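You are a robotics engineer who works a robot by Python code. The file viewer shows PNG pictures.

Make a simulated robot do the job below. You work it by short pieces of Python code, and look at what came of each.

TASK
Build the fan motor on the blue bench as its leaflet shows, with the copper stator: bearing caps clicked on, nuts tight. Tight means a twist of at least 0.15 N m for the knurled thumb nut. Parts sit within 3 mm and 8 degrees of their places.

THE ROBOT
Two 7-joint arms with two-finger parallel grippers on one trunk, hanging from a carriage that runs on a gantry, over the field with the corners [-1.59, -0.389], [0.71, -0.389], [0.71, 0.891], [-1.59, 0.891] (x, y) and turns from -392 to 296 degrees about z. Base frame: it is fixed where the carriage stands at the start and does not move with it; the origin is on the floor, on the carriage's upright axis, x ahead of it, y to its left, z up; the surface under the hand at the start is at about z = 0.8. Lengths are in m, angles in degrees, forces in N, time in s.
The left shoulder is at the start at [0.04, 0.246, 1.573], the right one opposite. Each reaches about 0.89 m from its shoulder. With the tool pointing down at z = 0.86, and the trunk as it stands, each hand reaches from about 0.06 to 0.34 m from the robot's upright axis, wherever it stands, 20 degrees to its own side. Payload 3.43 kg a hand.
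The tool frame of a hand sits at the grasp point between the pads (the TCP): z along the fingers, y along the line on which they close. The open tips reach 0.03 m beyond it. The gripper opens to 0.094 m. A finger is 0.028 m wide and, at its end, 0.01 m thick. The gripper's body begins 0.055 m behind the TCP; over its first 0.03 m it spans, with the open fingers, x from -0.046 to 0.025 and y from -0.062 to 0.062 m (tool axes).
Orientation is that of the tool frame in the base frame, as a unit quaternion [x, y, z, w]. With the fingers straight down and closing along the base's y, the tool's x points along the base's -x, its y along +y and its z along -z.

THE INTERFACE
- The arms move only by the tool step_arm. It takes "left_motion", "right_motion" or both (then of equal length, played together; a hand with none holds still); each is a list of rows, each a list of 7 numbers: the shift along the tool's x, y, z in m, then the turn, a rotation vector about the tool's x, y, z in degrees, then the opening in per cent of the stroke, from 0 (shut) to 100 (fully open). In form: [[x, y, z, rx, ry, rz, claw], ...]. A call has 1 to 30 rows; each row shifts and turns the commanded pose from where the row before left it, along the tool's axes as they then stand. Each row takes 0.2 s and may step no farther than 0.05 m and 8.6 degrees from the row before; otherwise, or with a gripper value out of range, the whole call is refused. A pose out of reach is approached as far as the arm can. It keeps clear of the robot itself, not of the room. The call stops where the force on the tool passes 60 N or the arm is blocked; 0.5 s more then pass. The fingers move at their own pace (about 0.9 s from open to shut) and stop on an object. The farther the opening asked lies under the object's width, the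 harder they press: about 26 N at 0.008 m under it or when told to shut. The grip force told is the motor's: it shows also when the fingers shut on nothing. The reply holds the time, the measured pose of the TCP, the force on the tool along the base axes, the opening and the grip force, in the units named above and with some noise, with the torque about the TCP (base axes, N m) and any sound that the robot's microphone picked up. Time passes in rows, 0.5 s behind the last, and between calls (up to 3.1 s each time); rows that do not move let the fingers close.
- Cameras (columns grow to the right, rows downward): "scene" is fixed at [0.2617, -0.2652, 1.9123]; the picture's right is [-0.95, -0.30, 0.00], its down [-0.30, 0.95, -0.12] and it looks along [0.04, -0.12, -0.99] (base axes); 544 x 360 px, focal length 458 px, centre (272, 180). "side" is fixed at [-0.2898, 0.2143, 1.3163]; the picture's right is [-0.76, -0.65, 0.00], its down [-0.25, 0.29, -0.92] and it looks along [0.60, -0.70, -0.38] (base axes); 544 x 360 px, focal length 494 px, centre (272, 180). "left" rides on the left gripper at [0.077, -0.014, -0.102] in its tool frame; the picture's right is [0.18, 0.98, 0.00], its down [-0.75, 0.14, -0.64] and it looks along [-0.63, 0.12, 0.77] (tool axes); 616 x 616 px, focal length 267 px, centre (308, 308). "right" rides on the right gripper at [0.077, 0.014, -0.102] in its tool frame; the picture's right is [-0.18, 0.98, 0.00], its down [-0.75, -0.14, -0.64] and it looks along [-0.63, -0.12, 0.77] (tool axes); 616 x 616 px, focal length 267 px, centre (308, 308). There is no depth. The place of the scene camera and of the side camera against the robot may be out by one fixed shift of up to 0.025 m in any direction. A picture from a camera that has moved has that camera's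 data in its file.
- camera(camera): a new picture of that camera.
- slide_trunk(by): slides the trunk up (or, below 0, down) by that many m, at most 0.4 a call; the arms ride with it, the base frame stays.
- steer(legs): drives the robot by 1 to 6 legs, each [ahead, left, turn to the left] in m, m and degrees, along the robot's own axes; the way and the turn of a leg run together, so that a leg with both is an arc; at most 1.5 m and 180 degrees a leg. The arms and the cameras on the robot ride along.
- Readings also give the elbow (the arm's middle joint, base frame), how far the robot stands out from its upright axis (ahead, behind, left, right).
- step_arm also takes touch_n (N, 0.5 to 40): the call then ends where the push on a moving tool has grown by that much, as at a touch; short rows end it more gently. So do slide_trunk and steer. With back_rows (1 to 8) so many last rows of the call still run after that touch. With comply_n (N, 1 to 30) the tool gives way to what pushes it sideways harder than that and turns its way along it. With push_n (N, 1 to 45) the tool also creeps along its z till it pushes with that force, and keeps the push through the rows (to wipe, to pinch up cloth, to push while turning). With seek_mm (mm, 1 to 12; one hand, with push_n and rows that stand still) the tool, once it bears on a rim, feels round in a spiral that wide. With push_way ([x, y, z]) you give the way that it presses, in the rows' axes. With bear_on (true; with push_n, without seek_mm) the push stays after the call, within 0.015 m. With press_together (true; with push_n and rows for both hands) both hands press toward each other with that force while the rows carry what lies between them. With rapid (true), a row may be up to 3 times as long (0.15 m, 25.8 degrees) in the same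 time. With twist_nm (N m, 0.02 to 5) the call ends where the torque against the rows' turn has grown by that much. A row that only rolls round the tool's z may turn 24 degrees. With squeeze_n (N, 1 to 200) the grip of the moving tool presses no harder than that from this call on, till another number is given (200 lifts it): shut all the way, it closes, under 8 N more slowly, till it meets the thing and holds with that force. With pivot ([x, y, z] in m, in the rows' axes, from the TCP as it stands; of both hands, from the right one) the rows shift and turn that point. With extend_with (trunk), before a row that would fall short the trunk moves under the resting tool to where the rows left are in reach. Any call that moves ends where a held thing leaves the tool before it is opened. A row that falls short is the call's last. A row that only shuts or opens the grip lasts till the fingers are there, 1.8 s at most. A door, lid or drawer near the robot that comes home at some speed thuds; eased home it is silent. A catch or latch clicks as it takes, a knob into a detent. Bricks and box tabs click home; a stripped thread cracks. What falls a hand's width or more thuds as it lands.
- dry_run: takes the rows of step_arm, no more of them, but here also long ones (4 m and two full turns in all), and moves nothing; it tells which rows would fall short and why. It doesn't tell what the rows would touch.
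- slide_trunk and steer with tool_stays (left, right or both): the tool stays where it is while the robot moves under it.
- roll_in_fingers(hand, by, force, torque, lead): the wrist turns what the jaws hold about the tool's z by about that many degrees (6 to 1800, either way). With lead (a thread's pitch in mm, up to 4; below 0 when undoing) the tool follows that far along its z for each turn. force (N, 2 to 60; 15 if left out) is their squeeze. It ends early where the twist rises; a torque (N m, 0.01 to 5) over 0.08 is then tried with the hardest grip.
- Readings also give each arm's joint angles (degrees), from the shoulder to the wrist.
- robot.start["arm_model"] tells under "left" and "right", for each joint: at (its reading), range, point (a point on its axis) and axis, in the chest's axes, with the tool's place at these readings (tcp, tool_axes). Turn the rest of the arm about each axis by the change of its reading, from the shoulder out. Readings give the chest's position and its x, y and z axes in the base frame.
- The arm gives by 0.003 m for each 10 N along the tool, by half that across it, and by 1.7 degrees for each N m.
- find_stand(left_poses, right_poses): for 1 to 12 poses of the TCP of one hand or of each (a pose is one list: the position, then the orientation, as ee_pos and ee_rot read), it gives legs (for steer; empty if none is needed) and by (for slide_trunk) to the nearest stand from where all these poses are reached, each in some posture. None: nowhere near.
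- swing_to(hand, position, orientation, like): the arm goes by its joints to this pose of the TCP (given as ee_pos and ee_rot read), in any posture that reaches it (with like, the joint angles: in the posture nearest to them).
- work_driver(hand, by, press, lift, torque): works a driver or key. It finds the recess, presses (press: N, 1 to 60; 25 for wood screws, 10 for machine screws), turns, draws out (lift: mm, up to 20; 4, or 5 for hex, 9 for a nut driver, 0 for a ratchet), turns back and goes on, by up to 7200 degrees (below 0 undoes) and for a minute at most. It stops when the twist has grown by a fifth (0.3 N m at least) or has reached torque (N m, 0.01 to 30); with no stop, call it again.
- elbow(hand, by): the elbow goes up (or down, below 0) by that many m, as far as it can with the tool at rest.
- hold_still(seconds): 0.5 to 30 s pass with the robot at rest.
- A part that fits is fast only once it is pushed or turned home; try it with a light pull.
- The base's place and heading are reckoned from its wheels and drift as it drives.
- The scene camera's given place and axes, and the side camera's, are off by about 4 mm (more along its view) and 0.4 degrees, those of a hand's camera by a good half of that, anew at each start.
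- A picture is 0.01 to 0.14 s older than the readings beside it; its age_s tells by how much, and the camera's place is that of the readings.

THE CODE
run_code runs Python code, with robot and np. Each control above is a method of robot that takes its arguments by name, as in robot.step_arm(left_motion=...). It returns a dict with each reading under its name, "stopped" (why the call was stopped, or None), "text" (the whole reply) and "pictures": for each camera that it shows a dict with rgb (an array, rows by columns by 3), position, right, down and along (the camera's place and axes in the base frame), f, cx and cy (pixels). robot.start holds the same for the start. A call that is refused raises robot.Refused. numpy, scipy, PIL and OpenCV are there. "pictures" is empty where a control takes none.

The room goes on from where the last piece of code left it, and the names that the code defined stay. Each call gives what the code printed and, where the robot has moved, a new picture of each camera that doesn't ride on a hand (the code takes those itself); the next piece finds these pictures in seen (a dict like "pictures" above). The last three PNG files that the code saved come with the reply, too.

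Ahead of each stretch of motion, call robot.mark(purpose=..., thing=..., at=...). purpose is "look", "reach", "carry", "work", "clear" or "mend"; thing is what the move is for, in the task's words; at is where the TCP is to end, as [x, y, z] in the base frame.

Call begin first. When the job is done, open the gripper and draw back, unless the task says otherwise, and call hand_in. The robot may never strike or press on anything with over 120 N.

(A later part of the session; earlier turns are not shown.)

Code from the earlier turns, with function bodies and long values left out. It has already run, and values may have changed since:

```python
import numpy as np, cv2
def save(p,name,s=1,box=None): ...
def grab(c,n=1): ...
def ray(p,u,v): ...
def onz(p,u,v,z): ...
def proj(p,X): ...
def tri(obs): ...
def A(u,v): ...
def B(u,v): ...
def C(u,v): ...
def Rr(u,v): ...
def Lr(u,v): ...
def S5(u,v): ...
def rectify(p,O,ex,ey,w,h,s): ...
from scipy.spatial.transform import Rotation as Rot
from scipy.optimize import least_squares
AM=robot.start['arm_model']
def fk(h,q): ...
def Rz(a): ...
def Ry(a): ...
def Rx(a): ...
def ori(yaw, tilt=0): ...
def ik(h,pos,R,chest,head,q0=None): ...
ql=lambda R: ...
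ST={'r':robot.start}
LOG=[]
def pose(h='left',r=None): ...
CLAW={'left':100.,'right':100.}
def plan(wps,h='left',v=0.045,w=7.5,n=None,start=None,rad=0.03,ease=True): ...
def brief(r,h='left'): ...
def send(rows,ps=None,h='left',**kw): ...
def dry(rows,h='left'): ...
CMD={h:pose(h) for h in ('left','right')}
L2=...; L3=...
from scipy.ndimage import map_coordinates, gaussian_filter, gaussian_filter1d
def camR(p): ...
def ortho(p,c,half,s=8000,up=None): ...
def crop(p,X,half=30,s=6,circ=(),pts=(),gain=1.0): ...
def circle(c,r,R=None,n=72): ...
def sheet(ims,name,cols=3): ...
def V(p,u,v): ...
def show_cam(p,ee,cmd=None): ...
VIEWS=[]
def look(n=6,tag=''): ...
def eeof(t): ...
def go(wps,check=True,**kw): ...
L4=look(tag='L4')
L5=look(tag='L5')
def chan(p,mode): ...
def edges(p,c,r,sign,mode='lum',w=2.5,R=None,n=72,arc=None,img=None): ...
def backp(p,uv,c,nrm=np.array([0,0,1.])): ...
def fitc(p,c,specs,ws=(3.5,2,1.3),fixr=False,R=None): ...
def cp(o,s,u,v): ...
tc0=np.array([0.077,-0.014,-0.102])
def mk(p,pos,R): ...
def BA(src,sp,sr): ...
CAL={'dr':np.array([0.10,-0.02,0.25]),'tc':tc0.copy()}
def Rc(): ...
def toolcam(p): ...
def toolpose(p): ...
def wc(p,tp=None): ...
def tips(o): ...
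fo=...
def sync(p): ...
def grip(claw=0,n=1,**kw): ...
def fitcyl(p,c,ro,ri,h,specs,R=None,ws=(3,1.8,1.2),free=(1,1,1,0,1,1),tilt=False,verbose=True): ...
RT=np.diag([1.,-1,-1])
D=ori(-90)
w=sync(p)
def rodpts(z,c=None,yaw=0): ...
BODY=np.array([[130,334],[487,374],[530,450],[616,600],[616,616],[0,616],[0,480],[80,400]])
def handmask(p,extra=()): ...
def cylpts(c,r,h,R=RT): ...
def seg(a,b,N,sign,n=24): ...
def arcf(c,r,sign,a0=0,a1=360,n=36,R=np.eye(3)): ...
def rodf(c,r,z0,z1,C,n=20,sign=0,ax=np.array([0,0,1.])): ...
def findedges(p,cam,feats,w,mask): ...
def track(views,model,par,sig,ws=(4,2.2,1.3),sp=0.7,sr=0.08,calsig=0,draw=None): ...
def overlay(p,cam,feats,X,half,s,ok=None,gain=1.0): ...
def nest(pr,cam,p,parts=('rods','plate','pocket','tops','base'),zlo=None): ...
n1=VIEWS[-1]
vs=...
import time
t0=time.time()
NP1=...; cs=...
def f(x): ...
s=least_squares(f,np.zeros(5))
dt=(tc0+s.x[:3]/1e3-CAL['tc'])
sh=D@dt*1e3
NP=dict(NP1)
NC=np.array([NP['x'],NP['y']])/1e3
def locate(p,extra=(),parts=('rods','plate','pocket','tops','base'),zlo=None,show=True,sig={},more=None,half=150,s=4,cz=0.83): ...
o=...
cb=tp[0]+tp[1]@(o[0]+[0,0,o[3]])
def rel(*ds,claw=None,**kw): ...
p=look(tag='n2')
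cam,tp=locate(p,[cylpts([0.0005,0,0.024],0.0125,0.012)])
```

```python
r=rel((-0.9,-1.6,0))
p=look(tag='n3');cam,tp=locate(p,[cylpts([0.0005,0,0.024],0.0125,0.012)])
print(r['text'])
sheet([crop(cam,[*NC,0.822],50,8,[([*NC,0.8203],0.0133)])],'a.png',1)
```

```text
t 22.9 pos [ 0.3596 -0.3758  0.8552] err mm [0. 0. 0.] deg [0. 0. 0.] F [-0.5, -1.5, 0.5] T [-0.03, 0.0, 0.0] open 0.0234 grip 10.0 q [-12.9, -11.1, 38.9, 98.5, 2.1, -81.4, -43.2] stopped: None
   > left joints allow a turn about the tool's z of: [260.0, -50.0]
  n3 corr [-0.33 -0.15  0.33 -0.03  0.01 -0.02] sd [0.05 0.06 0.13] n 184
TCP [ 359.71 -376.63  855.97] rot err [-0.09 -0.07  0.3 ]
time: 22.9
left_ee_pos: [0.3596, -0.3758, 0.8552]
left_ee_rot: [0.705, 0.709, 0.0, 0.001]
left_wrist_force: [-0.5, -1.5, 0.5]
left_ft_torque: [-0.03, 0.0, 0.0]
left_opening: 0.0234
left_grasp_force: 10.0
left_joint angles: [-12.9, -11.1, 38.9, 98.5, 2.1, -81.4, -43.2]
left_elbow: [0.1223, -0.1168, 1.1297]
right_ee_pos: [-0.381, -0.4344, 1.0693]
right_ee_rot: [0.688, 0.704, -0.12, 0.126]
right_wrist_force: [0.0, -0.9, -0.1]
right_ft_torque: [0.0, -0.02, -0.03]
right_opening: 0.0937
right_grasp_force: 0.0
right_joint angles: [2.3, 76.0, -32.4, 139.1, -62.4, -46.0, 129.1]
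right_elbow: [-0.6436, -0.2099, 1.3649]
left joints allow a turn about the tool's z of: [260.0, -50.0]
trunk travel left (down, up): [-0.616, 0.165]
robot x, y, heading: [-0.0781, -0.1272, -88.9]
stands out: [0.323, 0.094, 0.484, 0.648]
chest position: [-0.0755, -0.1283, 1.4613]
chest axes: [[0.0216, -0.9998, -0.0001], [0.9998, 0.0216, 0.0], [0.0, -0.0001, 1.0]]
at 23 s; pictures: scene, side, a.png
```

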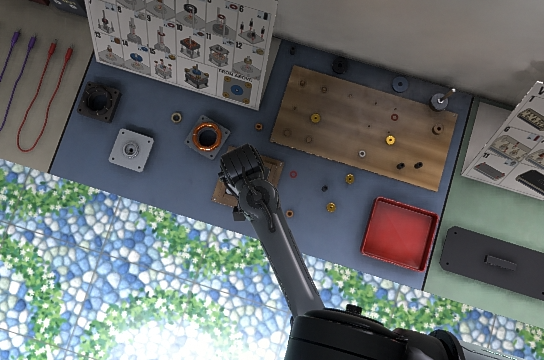

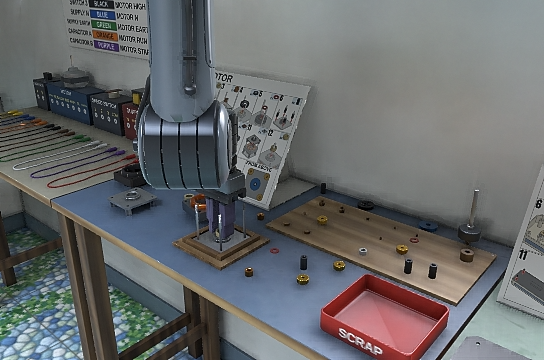

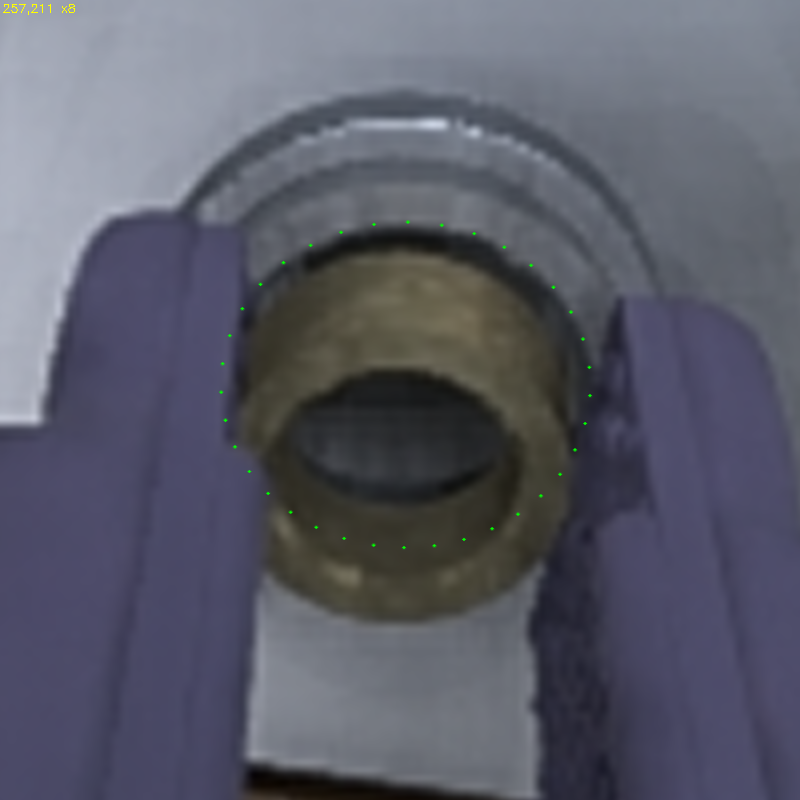

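```python
r=rel((0.3,0,-2.2),(0,0,-2.2),touch_n=4)
p=look(tag='n4');cam,tp=locate(p,[cylpts([0.0005,0,0.024],0.0125,0.012)])
sheet([crop(cam,[*NC,0.822],50,8,[([*NC,0.8203],0.0133)])],'a.png',1)
```

```text
t 23.8 pos [ 0.3599 -0.3759  0.8547] err mm [0. 0. 0.] deg [0. 0. 0.] F [-0.1, 0.1, 0.0] T [0.03, -0.01, -0.02] open 0.0234 grip 10.0 q [-12.8, -11.1, 39.0, 98.3, 2.0, -81.3, -43.2] stopped: stopped in row 2 (left hand): the force on the tool changed by as much as was asked; the commanded pose now lies on the row's line, as far along as the tool got
   > left joints allow a turn about the tool's z of: [260.0, -50.0]
   > stopped in row 2 (left hand): the force on the tool changed by as much as was asked; the commanded pose now lies on the row's line, as far along as the tool got
  n4 corr [-0.29 -0.15  0.29 -0.03  0.02 -0.02] sd [0.05 0.07 0.13] n 185
TCP [ 360.03 -376.73  855.42] rot err [-0.09 -0.05  0.31]
at 24 s; pictures: scene, side, a.png
```

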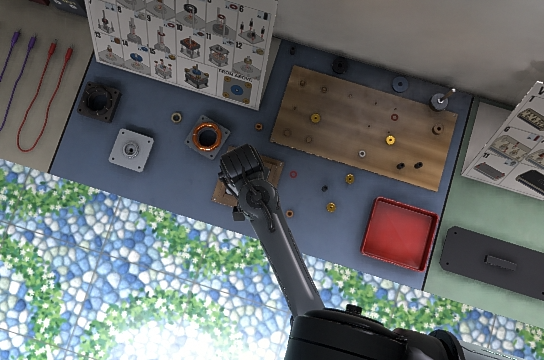

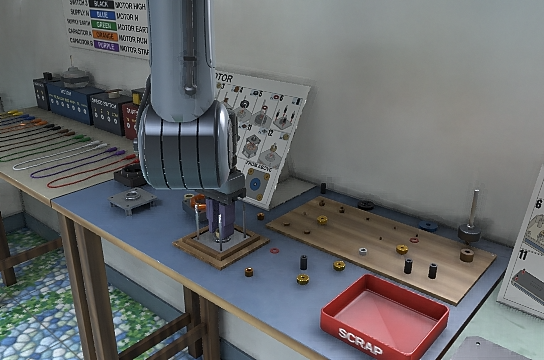

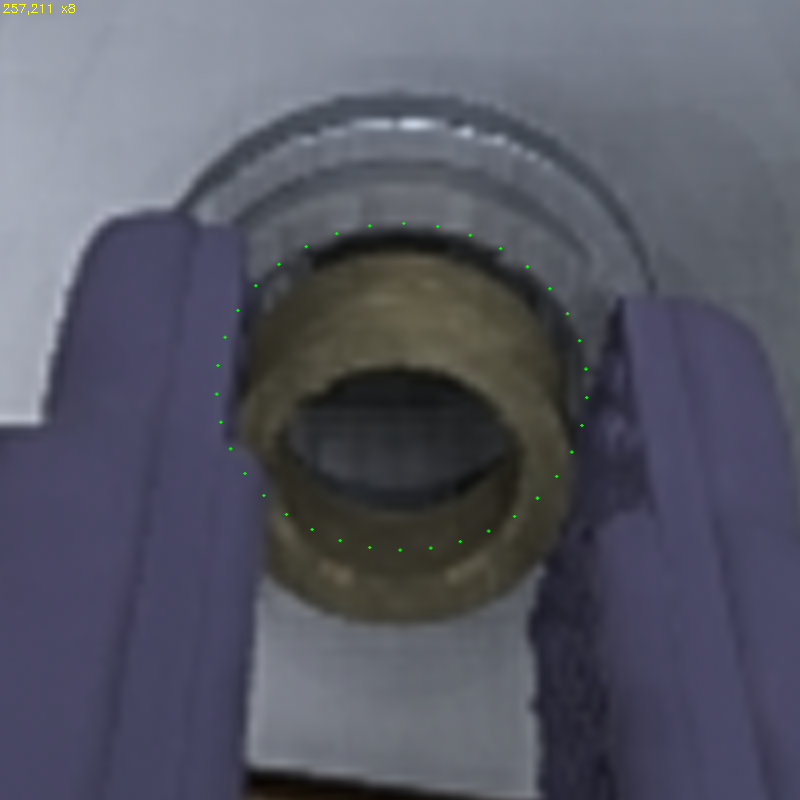

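```python
SP=[('to',-1,'rb',[(130,230)]),('ti',1,'rb',[(310,50)]),('bo',-1,'rb',[(300,60)]),('bi',1,'rb',[(135,225)])]
ims=[]
for q in VIEWS[-4:]:
    o=fitcyl(toolcam(q),[0.0005,0,0.025],0.0121,0.0084,0.009,SP,RT,free=(1,1,0,1,1,1),tilt=True)
    cw=wc(q,q['tp']);cb=q['tp'][0]+q['tp'][1]@o[4][2][0];print(q['tag'],np.round(cb*1e3,2))
    ims.append(cv2.resize(ortho(cw,[*NC,0.8203],0.021,16000),None,fx=1,fy=1))
for a in ims:
    for r_ in (12,13,): cv2.circle(a,(336,336),r_*16,(0,255,0),1)
sheet(ims,'a.png',2)
```

```text
cyl c [ 0.42 -0.07 25.  ] OD 24.18 ID 16.04 h 8.79 tilt [0.  2.6] res px 0.14 [21, 21, 25, 19]
n1 [ 360.08 -378.47  831.19]
cyl c [ 0.25 -0.04 25.  ] OD 24.13 ID 16.09 h 9.59 tilt [1.4 1.7] res px 0.13 [21, 21, 25, 19]
n2 [ 360.97 -375.17  821.51]
cyl c [ 0.5 -0.1 25. ] OD 24.44 ID 15.58 h 8.67 tilt [1.4 1.7] res px 0.16 [21, 21, 25, 19]
n3 [ 359.43 -376.45  822.3 ]
cyl c [ 0.31 -0.05 25.  ] OD 24.17 ID 16.14 h 9.24 tilt [-0.   2.9] res px 0.14 [21, 21, 25, 19]
n4 [ 360.02 -376.95  821.19]
at 24 s; pictures: a.png
```

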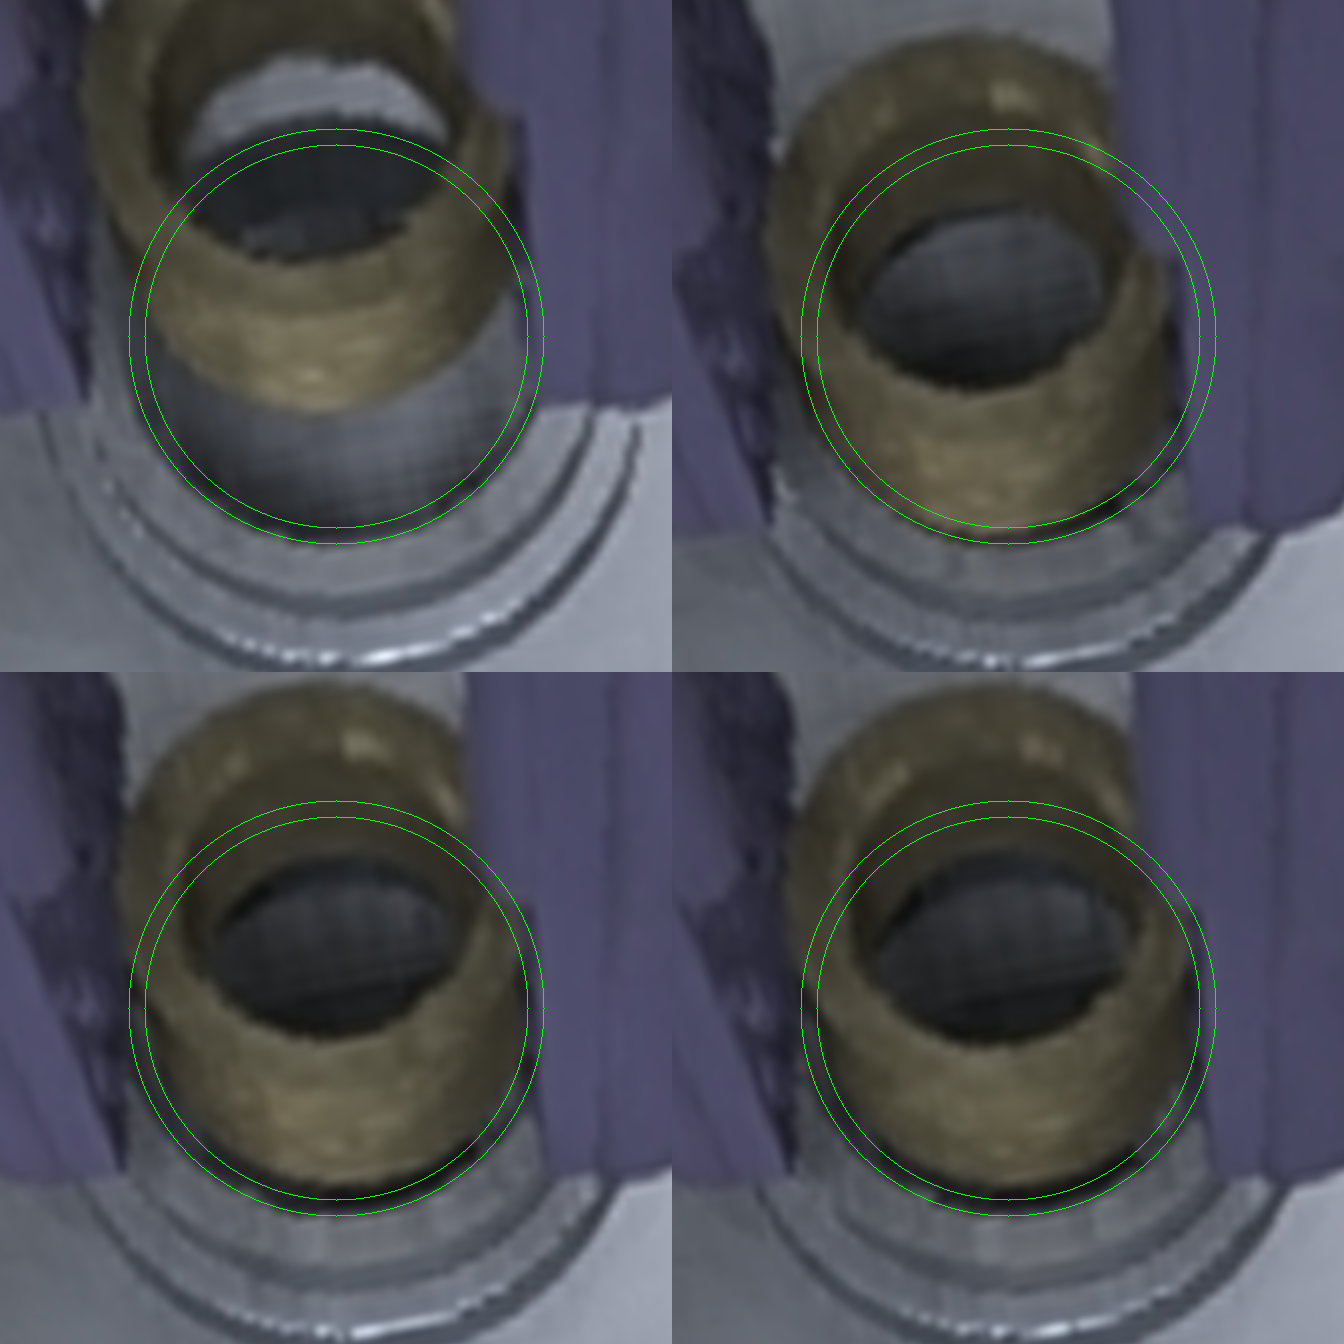

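```python
r=rel((0,0.9,0),(0,0,-2),(0,0,-2),touch_n=4)
p=look(tag='n5');cam,tp=locate(p,[cylpts([0.0005,0,0.024],0.0125,0.012)])
sheet([crop(cam,[*NC,0.822],50,8,[([*NC,0.8203],0.0127)])],'a.png',1)
```

```text
t 25.1 pos [ 0.3607 -0.3774  0.8542] err mm [0. 0. 0.] deg [0. 0. 0.] F [-0.4, 0.7, -0.2] T [-0.06, 0.0, 0.0] open 0.0234 grip 10.0 q [-12.8, -11.0, 39.0, 98.3, 2.0, -81.3, -43.2] stopped: stopped in row 3 (left hand): the force on the tool changed by as much as was asked; the commanded pose now lies on the row's line, as far along as the tool got
   > left joints allow a turn about the tool's z of: [260.0, -50.0]
   > stopped in row 3 (left hand): the force on the tool changed by as much as was asked; the commanded pose now lies on the row's line, as far along as the tool got
  n5 corr [-1.12  0.65  0.36 -0.02  0.03 -0.01] sd [0.05 0.07 0.13] n 184
TCP [ 360.12 -376.81  855.31] rot err [-0.12 -0.08  0.31]
at 25 s; pictures: scene, side, a.png
```

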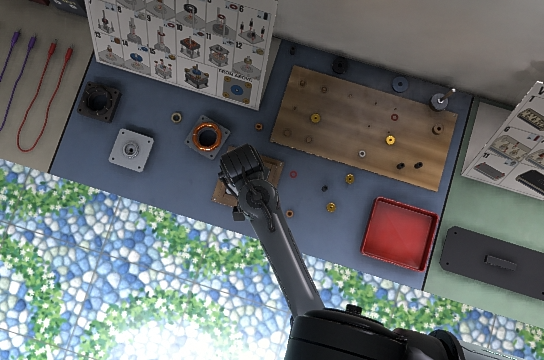

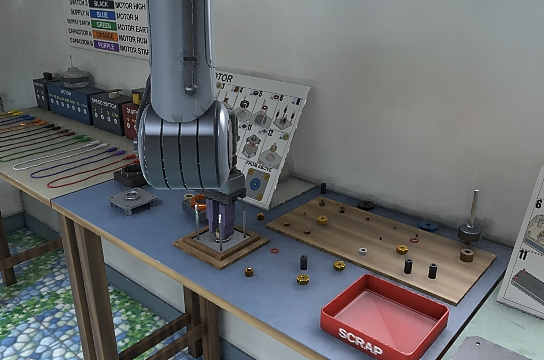

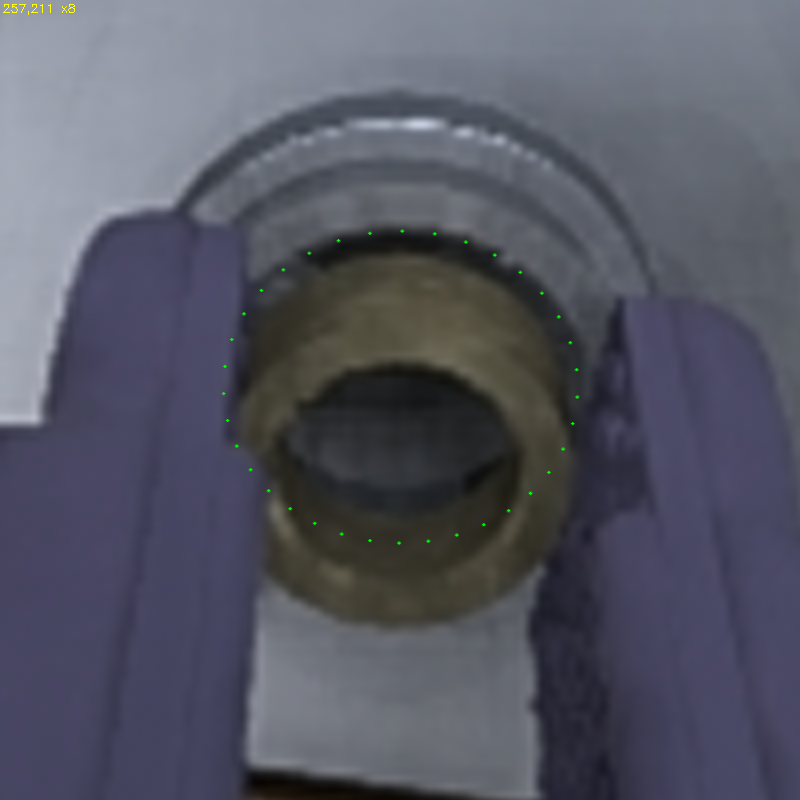

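```python
r=rel((0,1.2,0.5),(0,0,0))
p=look(tag='n6');cam,tp=locate(p,[cylpts([0.0005,0,0.024],0.0125,0.012)])
o=fitcyl(toolcam(p),[0.0005,0,0.025],0.0121,0.0084,0.009,SP,RT,free=(1,1,0,1,1,1),tilt=True)
cb=tp[0]+tp[1]@o[4][2][0];print(np.round(cb*1e3,2),NC)
sheet([crop(cam,[*NC,0.822],50,8,[([*NC,0.8203],0.0127)])],'a.png',1)
```

```text
t 25.6 pos [ 0.3599 -0.3733  0.8555] err mm [0. 0. 0.] deg [0. 0. 0.] F [0.4, -0.2, 0.3] T [0.04, 0.02, -0.02] open 0.0234 grip 9.9 q [-12.9, -11.3, 39.4, 98.5, 1.8, -81.2, -43.5] stopped: None
   > left joints allow a turn about the tool's z of: [260.0, -50.0]
  n6 corr [-0.11 -0.8  -0.33  0.02  0.03 -0.01] sd [0.06 0.08 0.13] n 185
TCP [ 360.11 -374.52  855.37] rot err [-0.13 -0.09  0.25]
cyl c [ 0.11 -0.1  25.  ] OD 24.08 ID 16.76 h 9.4 tilt [0.4 3. ] res px 0.17 [21, 21, 25, 19]
[ 360.01 -374.98  820.99] [ 0.36007703 -0.37603032]
at 26 s; pictures: scene, side, a.png
```

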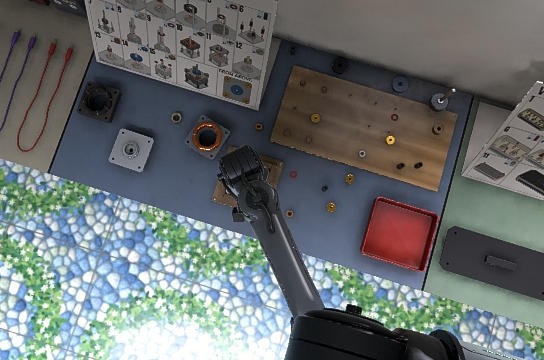

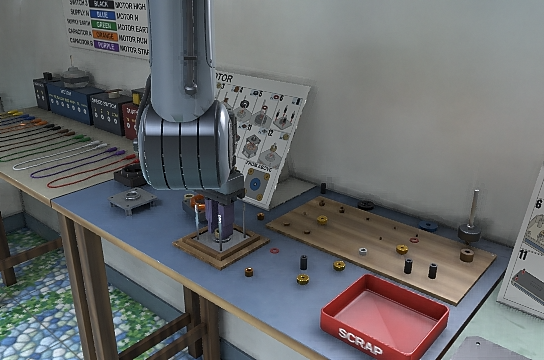

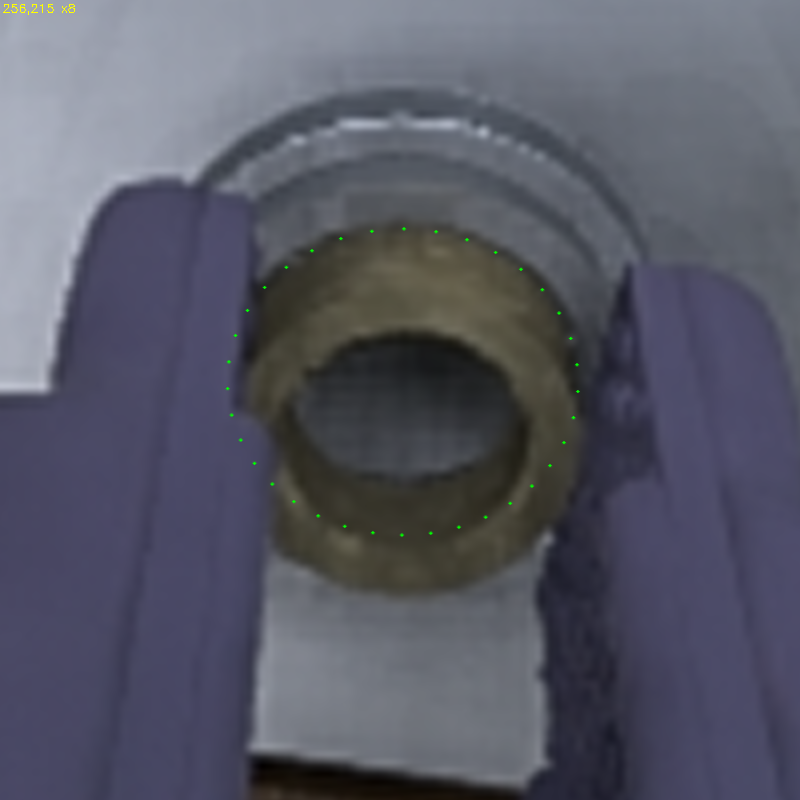

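```python
r=rel((0,-1.0,0.2),(0,0,0),(0,0,-1.5),(0,0,-1.5),(0,0,-1.3),touch_n=5)
p=look(tag='n7');cam,tp=locate(p,[cylpts([0.0005,0,0.024],0.0125,0.012)])
sheet([crop(cam,[*NC,0.822],50,8,[([*NC,0.8203],0.0127)])],'a.png',1)
```

```text
t 26.9 pos [ 0.3607 -0.3755  0.8509] err mm [0. 0. 0.] deg [0. 0. 0.] F [-0.5, 0.4, 0.1] T [0.01, 0.01, -0.02] open 0.0234 grip 9.5 q [-12.8, -11.1, 39.1, 97.8, 1.9, -80.8, -43.2] stopped: None
   > left joints allow a turn about the tool's z of: [260.0, -40.0]
  n7 corr [-1.3  -0.42  0.91  0.02  0.   -0.03] sd [0.06 0.08 0.13] n 182
TCP [ 359.73 -375.72  852.02] rot err [-0.1  -0.04  0.27]
at 27 s; pictures: scene, side, a.png
```

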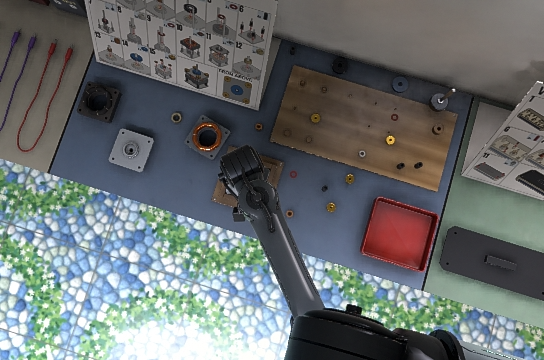

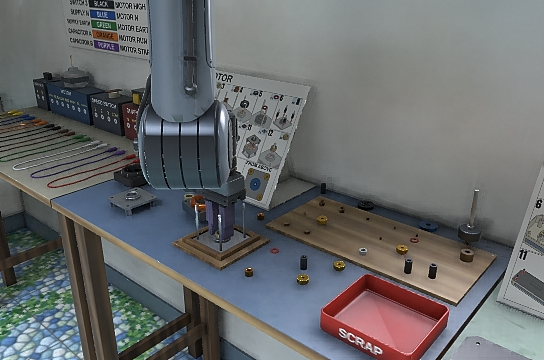

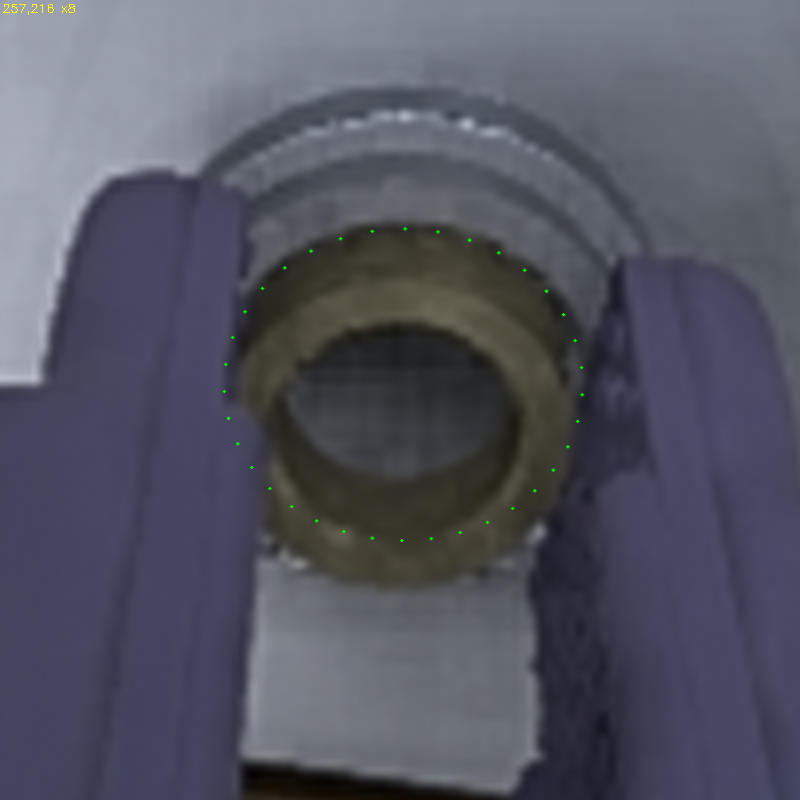

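```python
ERR=Rot.from_rotvec(np.radians([-0.1,-0.06,0.28])).as_matrix()
CMD['left']=(tp[0],ERR@D)
def send(rows,ps=None,h='left',**kw):
    p,R=CMD[h]
    for i in range(0,len(rows),30):
        r=robot.step_arm(**{h+'_motion':rows[i:i+30]},**kw);ST['r']=r;LOG.append(r['text'])
        if r['stopped']: break
    CLAW[h]=rows[-1][6]
    for row in rows:
        p=p+R@np.array(row[:3]);R=R@Rot.from_rotvec(np.radians(row[3:6])).as_matrix()
    if r['stopped'] or 'push_n' in kw or 'comply_n' in kw:
        pm,Rm=pose(h,r);turned=max(np.abs(np.array(rows)[:,3:6]).max(),0)>0.01 or 'comply_n' in kw
        CMD[h]=(pm,Rm if turned else R)
    else: CMD[h]=(p,R)
    brief(r,h);return r
def brief(r,h='left'):
    p,R=pose(h,r);e=np.degrees(Rot.from_matrix(R@CMD[h][1].T).as_rotvec())
    print('t',r['time'],'pos',np.round(p*1e3,1),'err',np.round((p-CMD[h][0])*1e3,1),np.round(e,2),'F',r[h+'_wrist_force'],'T',r[h+'_ft_torque'],'open',r[h+'_opening'],'grip',r[h+'_grasp_force'],'q',r[h+'_joint angles'],'STOP' if r['stopped'] else '')
    keys=('time','left_','right_','trunk travel','robot x','stands out','chest','left joints allow')
    for l in r['text'].split('\n'):
        if l and not l.startswith(keys): print('   >',l)
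def locate(p,extra=(),parts=('rods','plate','pocket','tops','base'),zlo=None,sig={},more=None,half=150,s=4,cz=0.83,setcmd=True,par={}):
    mod=lambda pr,cam,q:nest(pr,cam,q,parts,zlo)+(more(pr,cam,q) if more else [])
    pr,cs=track([(p,handmask(p,extra),toolpose(p))],mod,{**NP,**par},sig,ws=(3.5,2,1.3),sp=0.8,sr=0.06)
    cam,tp=cs[0];p['tp']=tp
    print('TCP',np.round(tp[0]*1e3,2),'vs cmd',np.round((tp[0]-CMD['left'][0])*1e3,2),np.round(np.degrees(Rot.from_matrix(tp[1]@CMD['left'][1].T).as_rotvec()),2))
    if setcmd: CMD['left']=(tp[0],CMD['left'][1])
    locate.im=overlay(p,cam,mod(pr,cam,p),[*NC,cz],half,s,track.E[0][2]);locate.pr=pr
    return cam,tp
def go(wps,check=True,settle=0,**kw):
    pk={k:kw.pop(k) for k in ('v','w','n','rad','ease') if k in kw}
    rows,ps=plan(wps,**pk);rows+= [[0,0,0,0,0,0,rows[-1][6]]]*settle
    if check:
        d=robot.dry_run(left_motion=rows[:30])
        if 'every row is in reach' not in d['text']: print('DRY:',d['text']);raise RuntimeError('not in reach')
    return send(rows,ps,**kw)
robot.mark(purpose='clear',thing='felt ring',at=[0.36,-0.376,0.88])
grip(34)
p0=CMD['left'][0]
go([(p0+[0,0,0.03],D,34)],v=0.02)
p=look(tag='n8');cam,tp=locate(p)
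o=fitcyl(cam,[*NC,0.8225],0.012,0.0083,0.009,[('to',-1,'rb'),('ti',1,'r')],free=(1,1,1,0,1,0))
sheet([crop(cam,[*NC,0.822],45,9,o[4])],'a.png',1)
```

```text
t 28.1 pos [ 360.8 -375.6  851. ] err [ 1.1  0.1 -1. ] [ 0.02 -0.02  0.04] F [-0.3, 0.0, 0.2] T [-0.01, -0.02, -0.05] open 0.0323 grip 0.1 q [-12.8, -11.1, 39.1, 97.8, 1.9, -80.7, -43.2] 
t 29.3 pos [ 359.1 -374.4  879.2] err [-0.6  1.3 -2.8] [-0.24 -0.08 -0.16] F [0.2, 0.1, 0.5] T [-0.04, -0.02, 0.01] open 0.0323 grip 0.2 q [-13.8, -11.7, 38.8, 103.2, 1.6, -84.9, -43.3] 
  n8 corr [-0.48 -0.84  0.44  0.04  0.   -0.02] sd [0.07 0.09 0.16] n 234
TCP [ 358.85 -375.2   879.89] vs cmd [-0.88  0.53 -2.13] [-0.18 -0.09 -0.23]
cyl c [ 359.23 -372.78  828.81] OD 24.0 ID 16.5 h 9.0 tilt [0. 0.] res px 0.19 [72, 72]
at 29 s; pictures: scene, side, a.png
```

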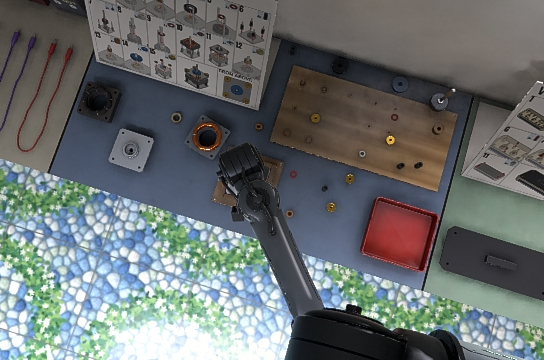

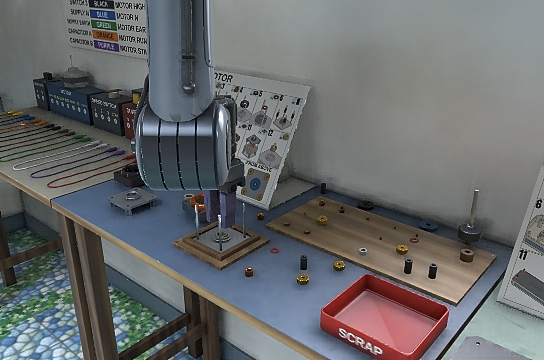

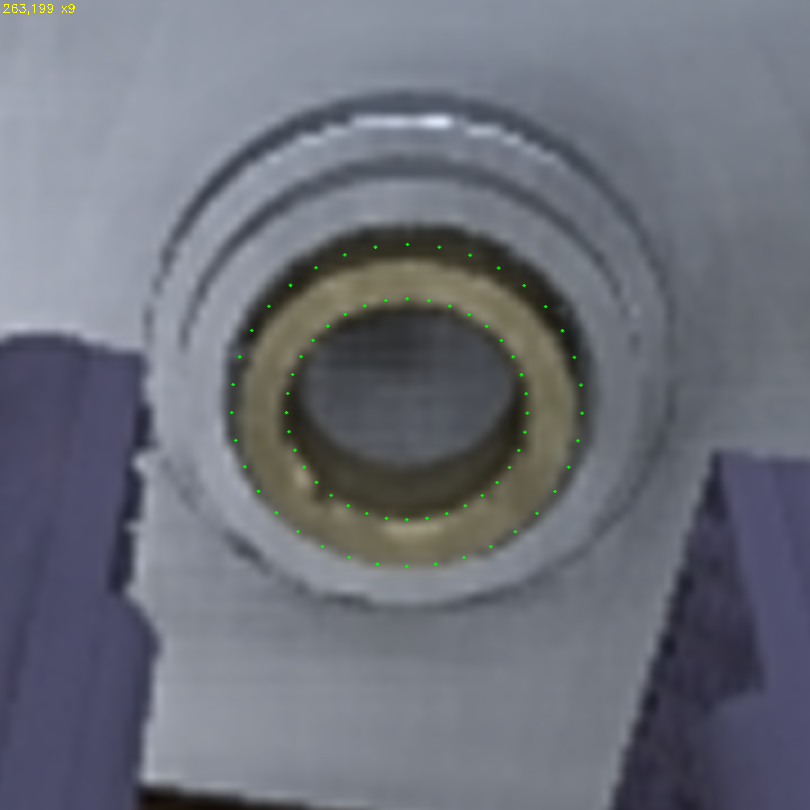

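```python
o=fitcyl(cam,[*NC,0.8228],0.0117,0.0083,0.009,[('to',-1,'r'),('ti',1,'r')],free=(1,1,0,1,1,0));FELTC=o[0]
BUSH=[('to',-1,'r'),('ti',1,'r')]
for q in (L3,L4): fitcyl(wc(q),[0.2415,-0.3315,0.809],0.0077,0.0043,0.01,BUSH,free=(1,1,0,1,1,0))
bB=np.array([0.2415,-0.3313])
robot.mark(purpose='reach',thing='bronze bush',at=[*bB,0.835])
p0=CMD['left'][0]
go([([p0[0],p0[1],0.945],D,32),([*bB,0.945],D,30),([*bB,0.855],D,30)],v=0.04,rad=0.03,settle=1)
p=look(tag='b1');w=wc(p);tp=toolpose(p);print(np.round(tp[0]*1e3,1))
o=fitcyl(w,[*bB,0.809],0.0077,0.0043,0.01,BUSH+[('bo',-1,'rb',[(30,150)])],free=(1,1,0,1,1,1))
sheet([crop(w,o[0],45,8,o[4]),p['rgb']],'a.png',2)
```

```text
cyl c [ 359.83 -375.94  822.8 ] OD 23.54 ID 17.12 h 9.0 tilt [0. 0.] res px 0.21 [50, 72]
cyl c [ 243.02 -331.45  809.  ] OD 15.76 ID 8.74 h 10.0 tilt [0. 0.] res px 0.13 [72, 72]
cyl c [ 242.38 -331.31  809.  ] OD 15.03 ID 8.29 h 10.0 tilt [0. 0.] res px 0.12 [53, 72]
DRY: left hand would fall short: row 8, 9, 10 (row 8: the arm would meet the robot's body; short by 0.02 m and 0.0 degrees; another posture of the arm reaches the last pose; with extend_with the robot looks for a place from which the rows are in reach)
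Traceback (most recent call last):
  File "code32", line 8, in <module>
    go([([p0[0],p0[1],0.945],D,32),([*bB,0.945],D,30),([*bB,0.855],D,30)],v=0.04,rad=0.03,settle=1)
    ~~^^^^^^^^^^^^^^^^^^^^^^^^^^^^^^^^^^^^^^^^^^^^^^^^^^^^^^^^^^^^^^^^^^^^^^^^^^^^^^^^^^^^^^^^^^^^^
  File "code31", line 36, in go
    if 'every row is in reach' not in d['text']: print('DRY:',d['text']);raise RuntimeError('not in reach')
                                                                         ^^^^^^^^^^^^^^^^^^^^^^^^^^^^^^^^^^
RuntimeError: not in reach
at 29 s; pictures: scene, side
```

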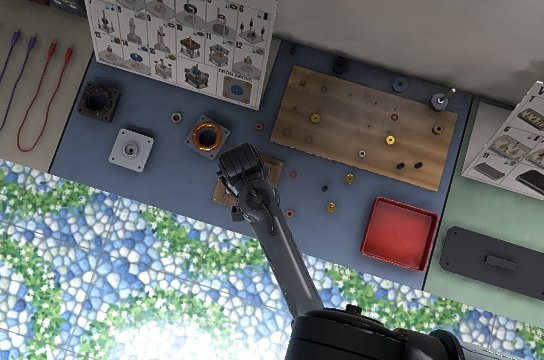

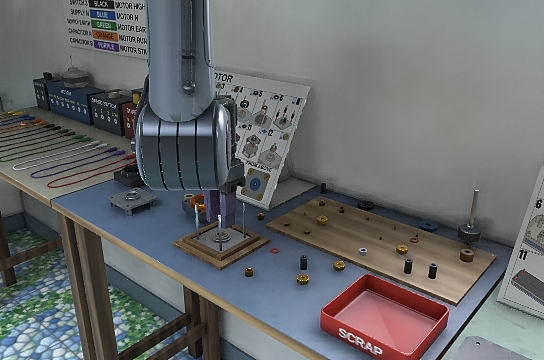

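```python
def chest():
    r=ST['r'];return np.array(r['chest position']),np.degrees(np.arctan2(r['chest axes'][0][1],r['chest axes'][0][0]))
def ik2(pos,R,j2,q0=None,ch=None):
    c,head=ch or chest();Rc_=Rz(head);p=Rc_.T@(np.array(pos)-c);Rt_=Rc_.T@R
    rg=np.array(AM['left']['range'])
    def f(q):
        a,b,_=fk('left',q);return np.r_[(a-p)*100,Rot.from_matrix(b@Rt_.T).as_rotvec()*30,(q[1]-j2)*0.02]
    s=least_squares(f,np.clip(q0 if q0 is not None else ST['r']['left_joint angles'],rg[:,0]+1,rg[:,1]-1),bounds=(rg[:,0],rg[:,1]),max_nfev=80)
    a,b,P=fk('left',s.x);return s.x,np.linalg.norm(a-p),(Rc_@P.T).T+c
for nm,pos in (('here',[0.36,-0.376,0.945]),('bush',[*bB,0.855]),('nesthi',[0.36,-0.376,1.02])):
    for j2 in (-10,0,10,20,30,40):
        q,e,P=ik2(pos,D,j2);print(nm,np.round(q),round(e,4),np.round(P[3],3))
```

```text
here [-16. -10.  35. 114.  10. -96. -48.] 0.0 [ 0.129 -0.098  1.13 ]
here [-18.  -0.  21. 112.  51. -98. -72.] 0.0 [ 0.181 -0.088  1.13 ]
here [ -17.   10.   11.  108.   78. -103.  -87.] 0.0 [ 0.235 -0.092  1.135]
here [ -17.   13.    8.  107.   84. -105.  -89.] 0.0001 [ 0.251 -0.094  1.138]
here [ -17.   13.    8.  107.   84. -105.  -89.] 0.0002 [ 0.251 -0.093  1.138]
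here [ -17.   13.    8.  107.   84. -105.  -89.] 0.0003 [ 0.252 -0.093  1.138]
bush [-32. -10.  18. 110.  -6. -76. -16.] 0.0 [ 0.119 -0.011  1.162]
bush [-33.  -0.  17. 108. -36. -74.  19.] 0.0 [ 0.177 -0.006  1.16 ]
bush [-32.  10.  12. 107. -50. -70.  41.] 0.0 [ 0.234 -0.012  1.163]
bush [-31.  20.   5. 106. -55. -65.  57.] 0.0 [ 0.287 -0.025  1.173]
bush [-29.  30.  -3. 106. -56. -60.  70.] 0.0 [ 0.337 -0.045  1.188]
bush [-25.  40. -14. 106. -55. -55.  81.] 0.0 [ 0.382 -0.074  1.209]
nesthi [ -14.  -10.   38.  125.    2. -108.  -42.] 0.0 [ 0.13  -0.108  1.128]
nesthi [ -19.   -0.   27.  124.   27. -109.  -52.] 0.0 [ 0.184 -0.077  1.132]
nesthi [ -22.   10.   18.  123.   48. -111.  -60.] 0.0 [ 0.238 -0.064  1.143]
nesthi [ -23.   20.   10.  122.   66. -114.  -66.] 0.0 [ 0.29  -0.063  1.158]
nesthi [ -23.   22.    8.  122.   69. -115.  -67.] 0.0001 [ 0.3   -0.064  1.162]
nesthi [ -23.   22.    8.  122.   69. -115.  -67.] 0.0002 [ 0.301 -0.064  1.162]
at 29 s; pictures: none, as the robot has not moved
```

```python
for q in (L2,L3): o=fitcyl(wc(q),[0.3745,-0.5107,0.809],0.0077,0.0043,0.01,BUSH,free=(1,1,0,1,1,0))
bA=np.array([0.3755,-0.5105])
robot.mark(purpose='reach',thing='bronze bush',at=[*bA,0.835])
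p0=CMD['left'][0]
go([([p0[0],p0[1],0.945],D,32),([*bA,0.945],D,30),([*bA,0.855],D,30)],v=0.04,rad=0.03,settle=1)
p=look(tag='b1');w=wc(p);tp=toolpose(p);print(np.round(tp[0]*1e3,1))
o=fitcyl(w,[*bA,0.809],0.0077,0.0043,0.01,BUSH+[('bo',-1,'rb',[(30,150)])],free=(1,1,0,1,1,1))
sheet([crop(w,o[0],40,8,o[4]),p['rgb']],'a.png',2)
```

```text
cyl c [ 375.59 -511.26  809.  ] OD 15.67 ID 7.91 h 10.0 tilt [0. 0.] res px 0.17 [72, 72]
cyl c [ 376.42 -511.93  809.  ] OD 15.87 ID 9.07 h 10.0 tilt [0. 0.] res px 0.11 [72, 72]
t 31.8 pos [ 375.6 -510.7  853.4] err [ 0.1 -0.2 -1.6] [ 0.16 -0.16 -0.16] F [0.3, 0.1, -0.6] T [0.04, -0.02, 0.0] open 0.0282 grip 0.0 q [3.0, 1.5, 28.6, 78.5, 2.7, -81.9, -32.8] 
[ 375.3 -511.2  853.8]
cyl c [ 375.26 -510.29  809.  ] OD 15.71 ID 8.37 h 9.29 tilt [0. 0.] res px 0.26 [72, 72, 25]
at 32 s; pictures: scene, side, a.png
```

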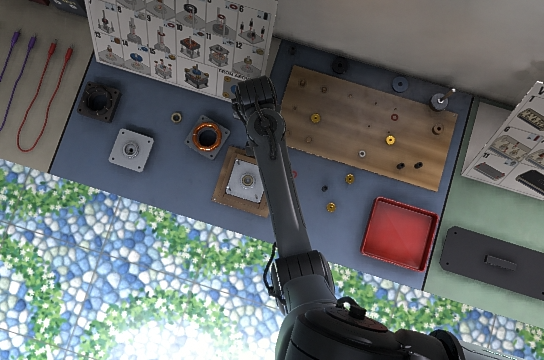

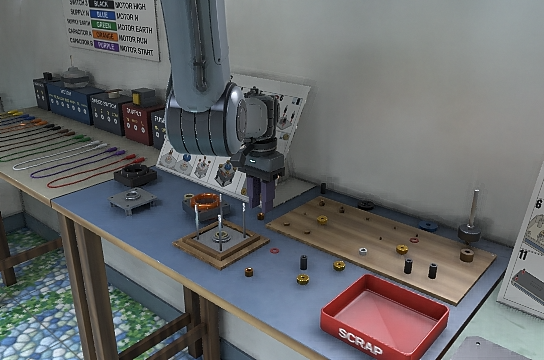

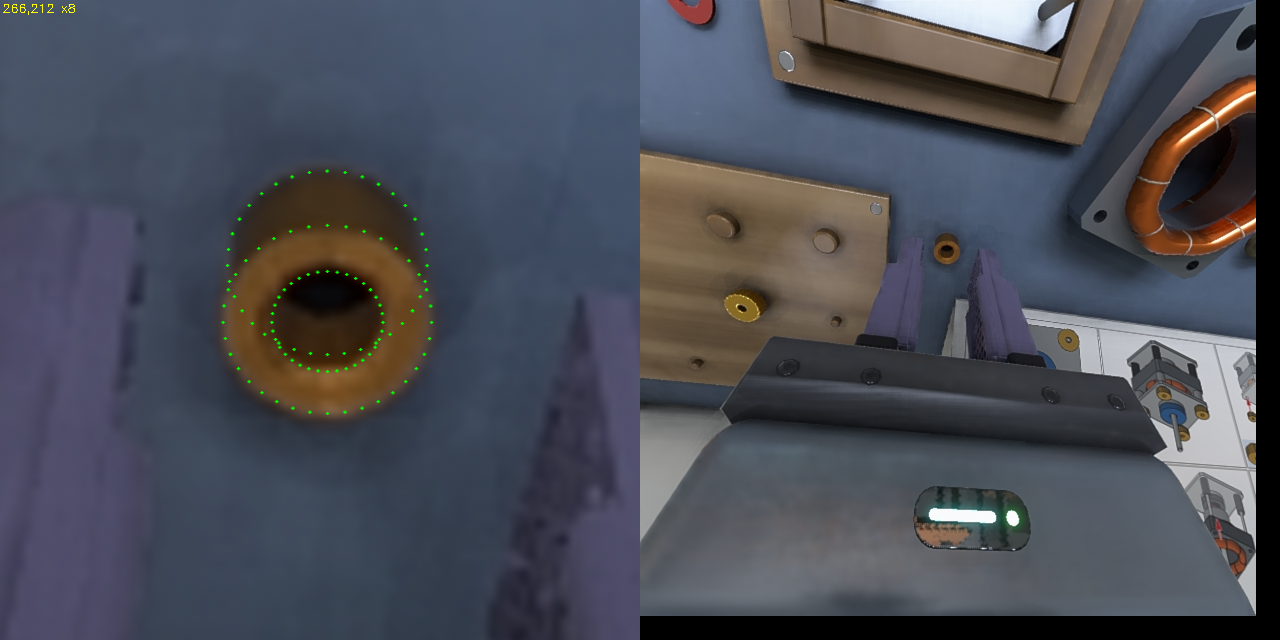

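```python
CMD['left']=(tp[0],CMD['left'][1])
go([([o[0][0],o[0][1],0.8338],D,30)],v=0.015)
p=look(tag='b2')
BT=[('to',-1,'r'),('ti',1,'r'),('bo',-1,'rb',[(300,60)])]
o=fitcyl(toolcam(p),[0.0,0,0.0248],0.0079,0.0043,0.0095,BT,RT,free=(1,1,0,1,1,1));print(np.round(toolpose(p)[0]*1e3,1))
im1=crop(toolcam(p),o[0],40,8,o[4])
grip(0,squeeze_n=14)
p=look(tag='b3')
BT2=[('to',-1,'rb',[(130,230)]),('ti',1,'r',[(310,50)]),('bo',-1,'rb',[(300,60)])]
o=fitcyl(toolcam(p),o[0],0.0079,0.0043,0.0095,BT2,RT,free=(1,1,0,0,1,1));print(np.round(toolpose(p)[0]*1e3,1))
sheet([im1,crop(toolcam(p),o[0],40,8,o[4],gain=1.3)],'a.png',2)
```

```text
t 32.9 pos [ 377.3 -509.4  835. ] err [2.  0.9 1.2] [ 0.16 -0.16 -0.16] F [-0.4, -0.4, -0.3] T [-0.04, 0.04, 0.03] open 0.0282 grip 0.1 q [3.6, 1.7, 29.0, 74.7, 2.4, -78.7, -32.8] 
cyl c [-0.82 -0.54 24.8 ] OD 15.62 ID 10.15 h 10.2 tilt [0. 0.] res px 0.2 [72, 64, 25]
[ 377.  -509.5  835.3]
t 34.0 pos [ 377.3 -509.3  834.9] err [2.  1.  1.1] [ 0.16 -0.16 -0.16] F [-0.8, -0.2, -0.9] T [0.03, 0.02, -0.02] open 0.0151 grip 12.6 q [3.6, 1.7, 29.0, 74.7, 2.4, -78.7, -32.8] 
cyl c [-0.74 -0.24 24.8 ] OD 15.8 ID 9.21 h 9.45 tilt [0. 0.] res px 0.11 [16, 21, 25]
[ 377.  -509.4  835.2]
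at 34 s; pictures: scene, side, a.png
```

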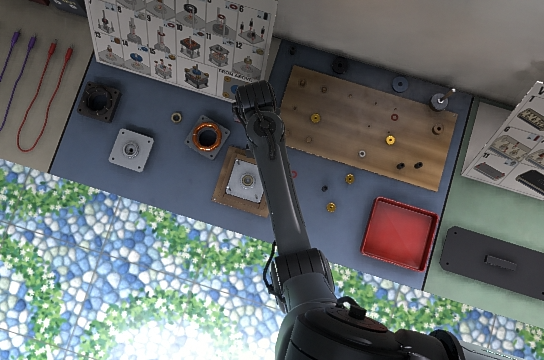

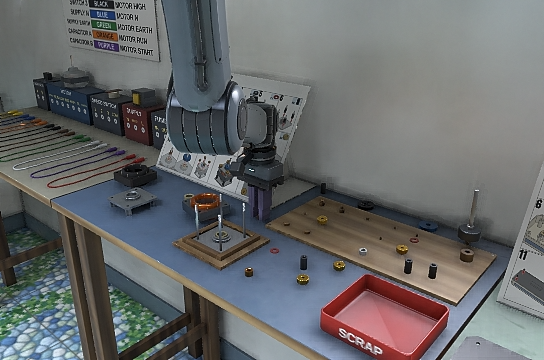

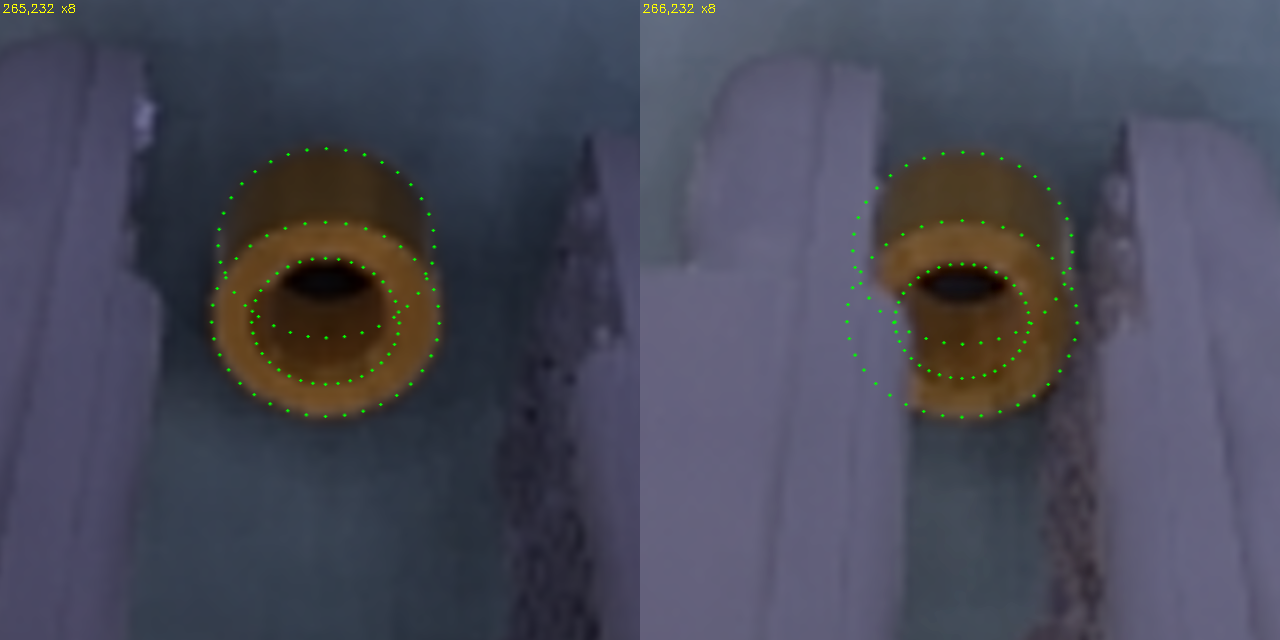

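```python
HB=np.array([-0.75,-0.25,34.8])/1e3   # held part's bottom centre, tool frame
EX=[cylpts([-0.0007,0,0.0248],0.0085,0.011)]
robot.mark(purpose='carry',thing='bronze bush',at=[*NC,0.854])
p0=CMD['left'][0];tg=np.r_[FELTC[:2],0.8228+0.007]-D@HB
go([([p0[0],p0[1],0.95],D),([tg[0],tg[1],0.95],D),(tg,D)],v=0.04,rad=0.03,settle=1)
def feltf(pr,cam,p): return [arcf([pr['fx']/1e3,pr['fy']/1e3,0.8228],0.00856,1,n=36),arcf([pr['fx']/1e3,pr['fy']/1e3,0.8228],0.01177,-1,20,160,n=16)]
def offs(target,hb=None,tp=None):
    tp=tp or VIEWS[-1]['tp'];cb=tp[0]+tp[1]@(HB if hb is None else hb);d=(np.array(target)-cb)*1e3;print('to go',np.round(d,2));return d
p=look(tag='b4');cam,tp=locate(p,EX,parts=('rods','plate','tops','base'),more=feltf,par={'fx':FELTC[0]*1e3,'fy':FELTC[1]*1e3},sig={'fx':.4,'fy':.4},half=60,s=7)
o=fitcyl(toolcam(p),[-0.0007,0,0.0248],0.0079,0.0043,0.0095,BT2,RT,free=(1,1,0,0,1,1))
FC=[locate.pr['fx']/1e3,locate.pr['fy']/1e3,0.8228];d=offs(FC)
sheet([locate.im],'a.png',1)
```

```text
t 36.7 pos [ 360.4 -373.5  868.5] err [0.3 1.7 3.9] [ 0.16 -0.16 -0.16] F [0.1, -0.9, -0.5] T [-0.01, 0.03, 0.0] open 0.0151 grip 12.7 q [-13.8, -11.0, 38.9, 101.0, -0.4, -83.4, -41.3] 
{'fx': (np.float64(359.88), np.float64(0.28)), 'fy': (np.float64(-376.08), np.float64(0.18))}
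  b4 corr [-1.   -0.58 -0.05  0.04  0.01 -0.03] sd [0.06 0.09 0.16] n 201
TCP [ 359.88 -374.15  868.89] vs cmd [-0.21  1.04  4.29] [ 0.15 -0.18 -0.2 ]
cyl c [-0.34 -0.29 24.8 ] OD 15.8 ID 8.94 h 8.63 tilt [0. 0.] res px 0.12 [15, 21, 24]
to go [  0.15  -1.27 -11.29]
at 37 s; pictures: scene, side, a.png
```

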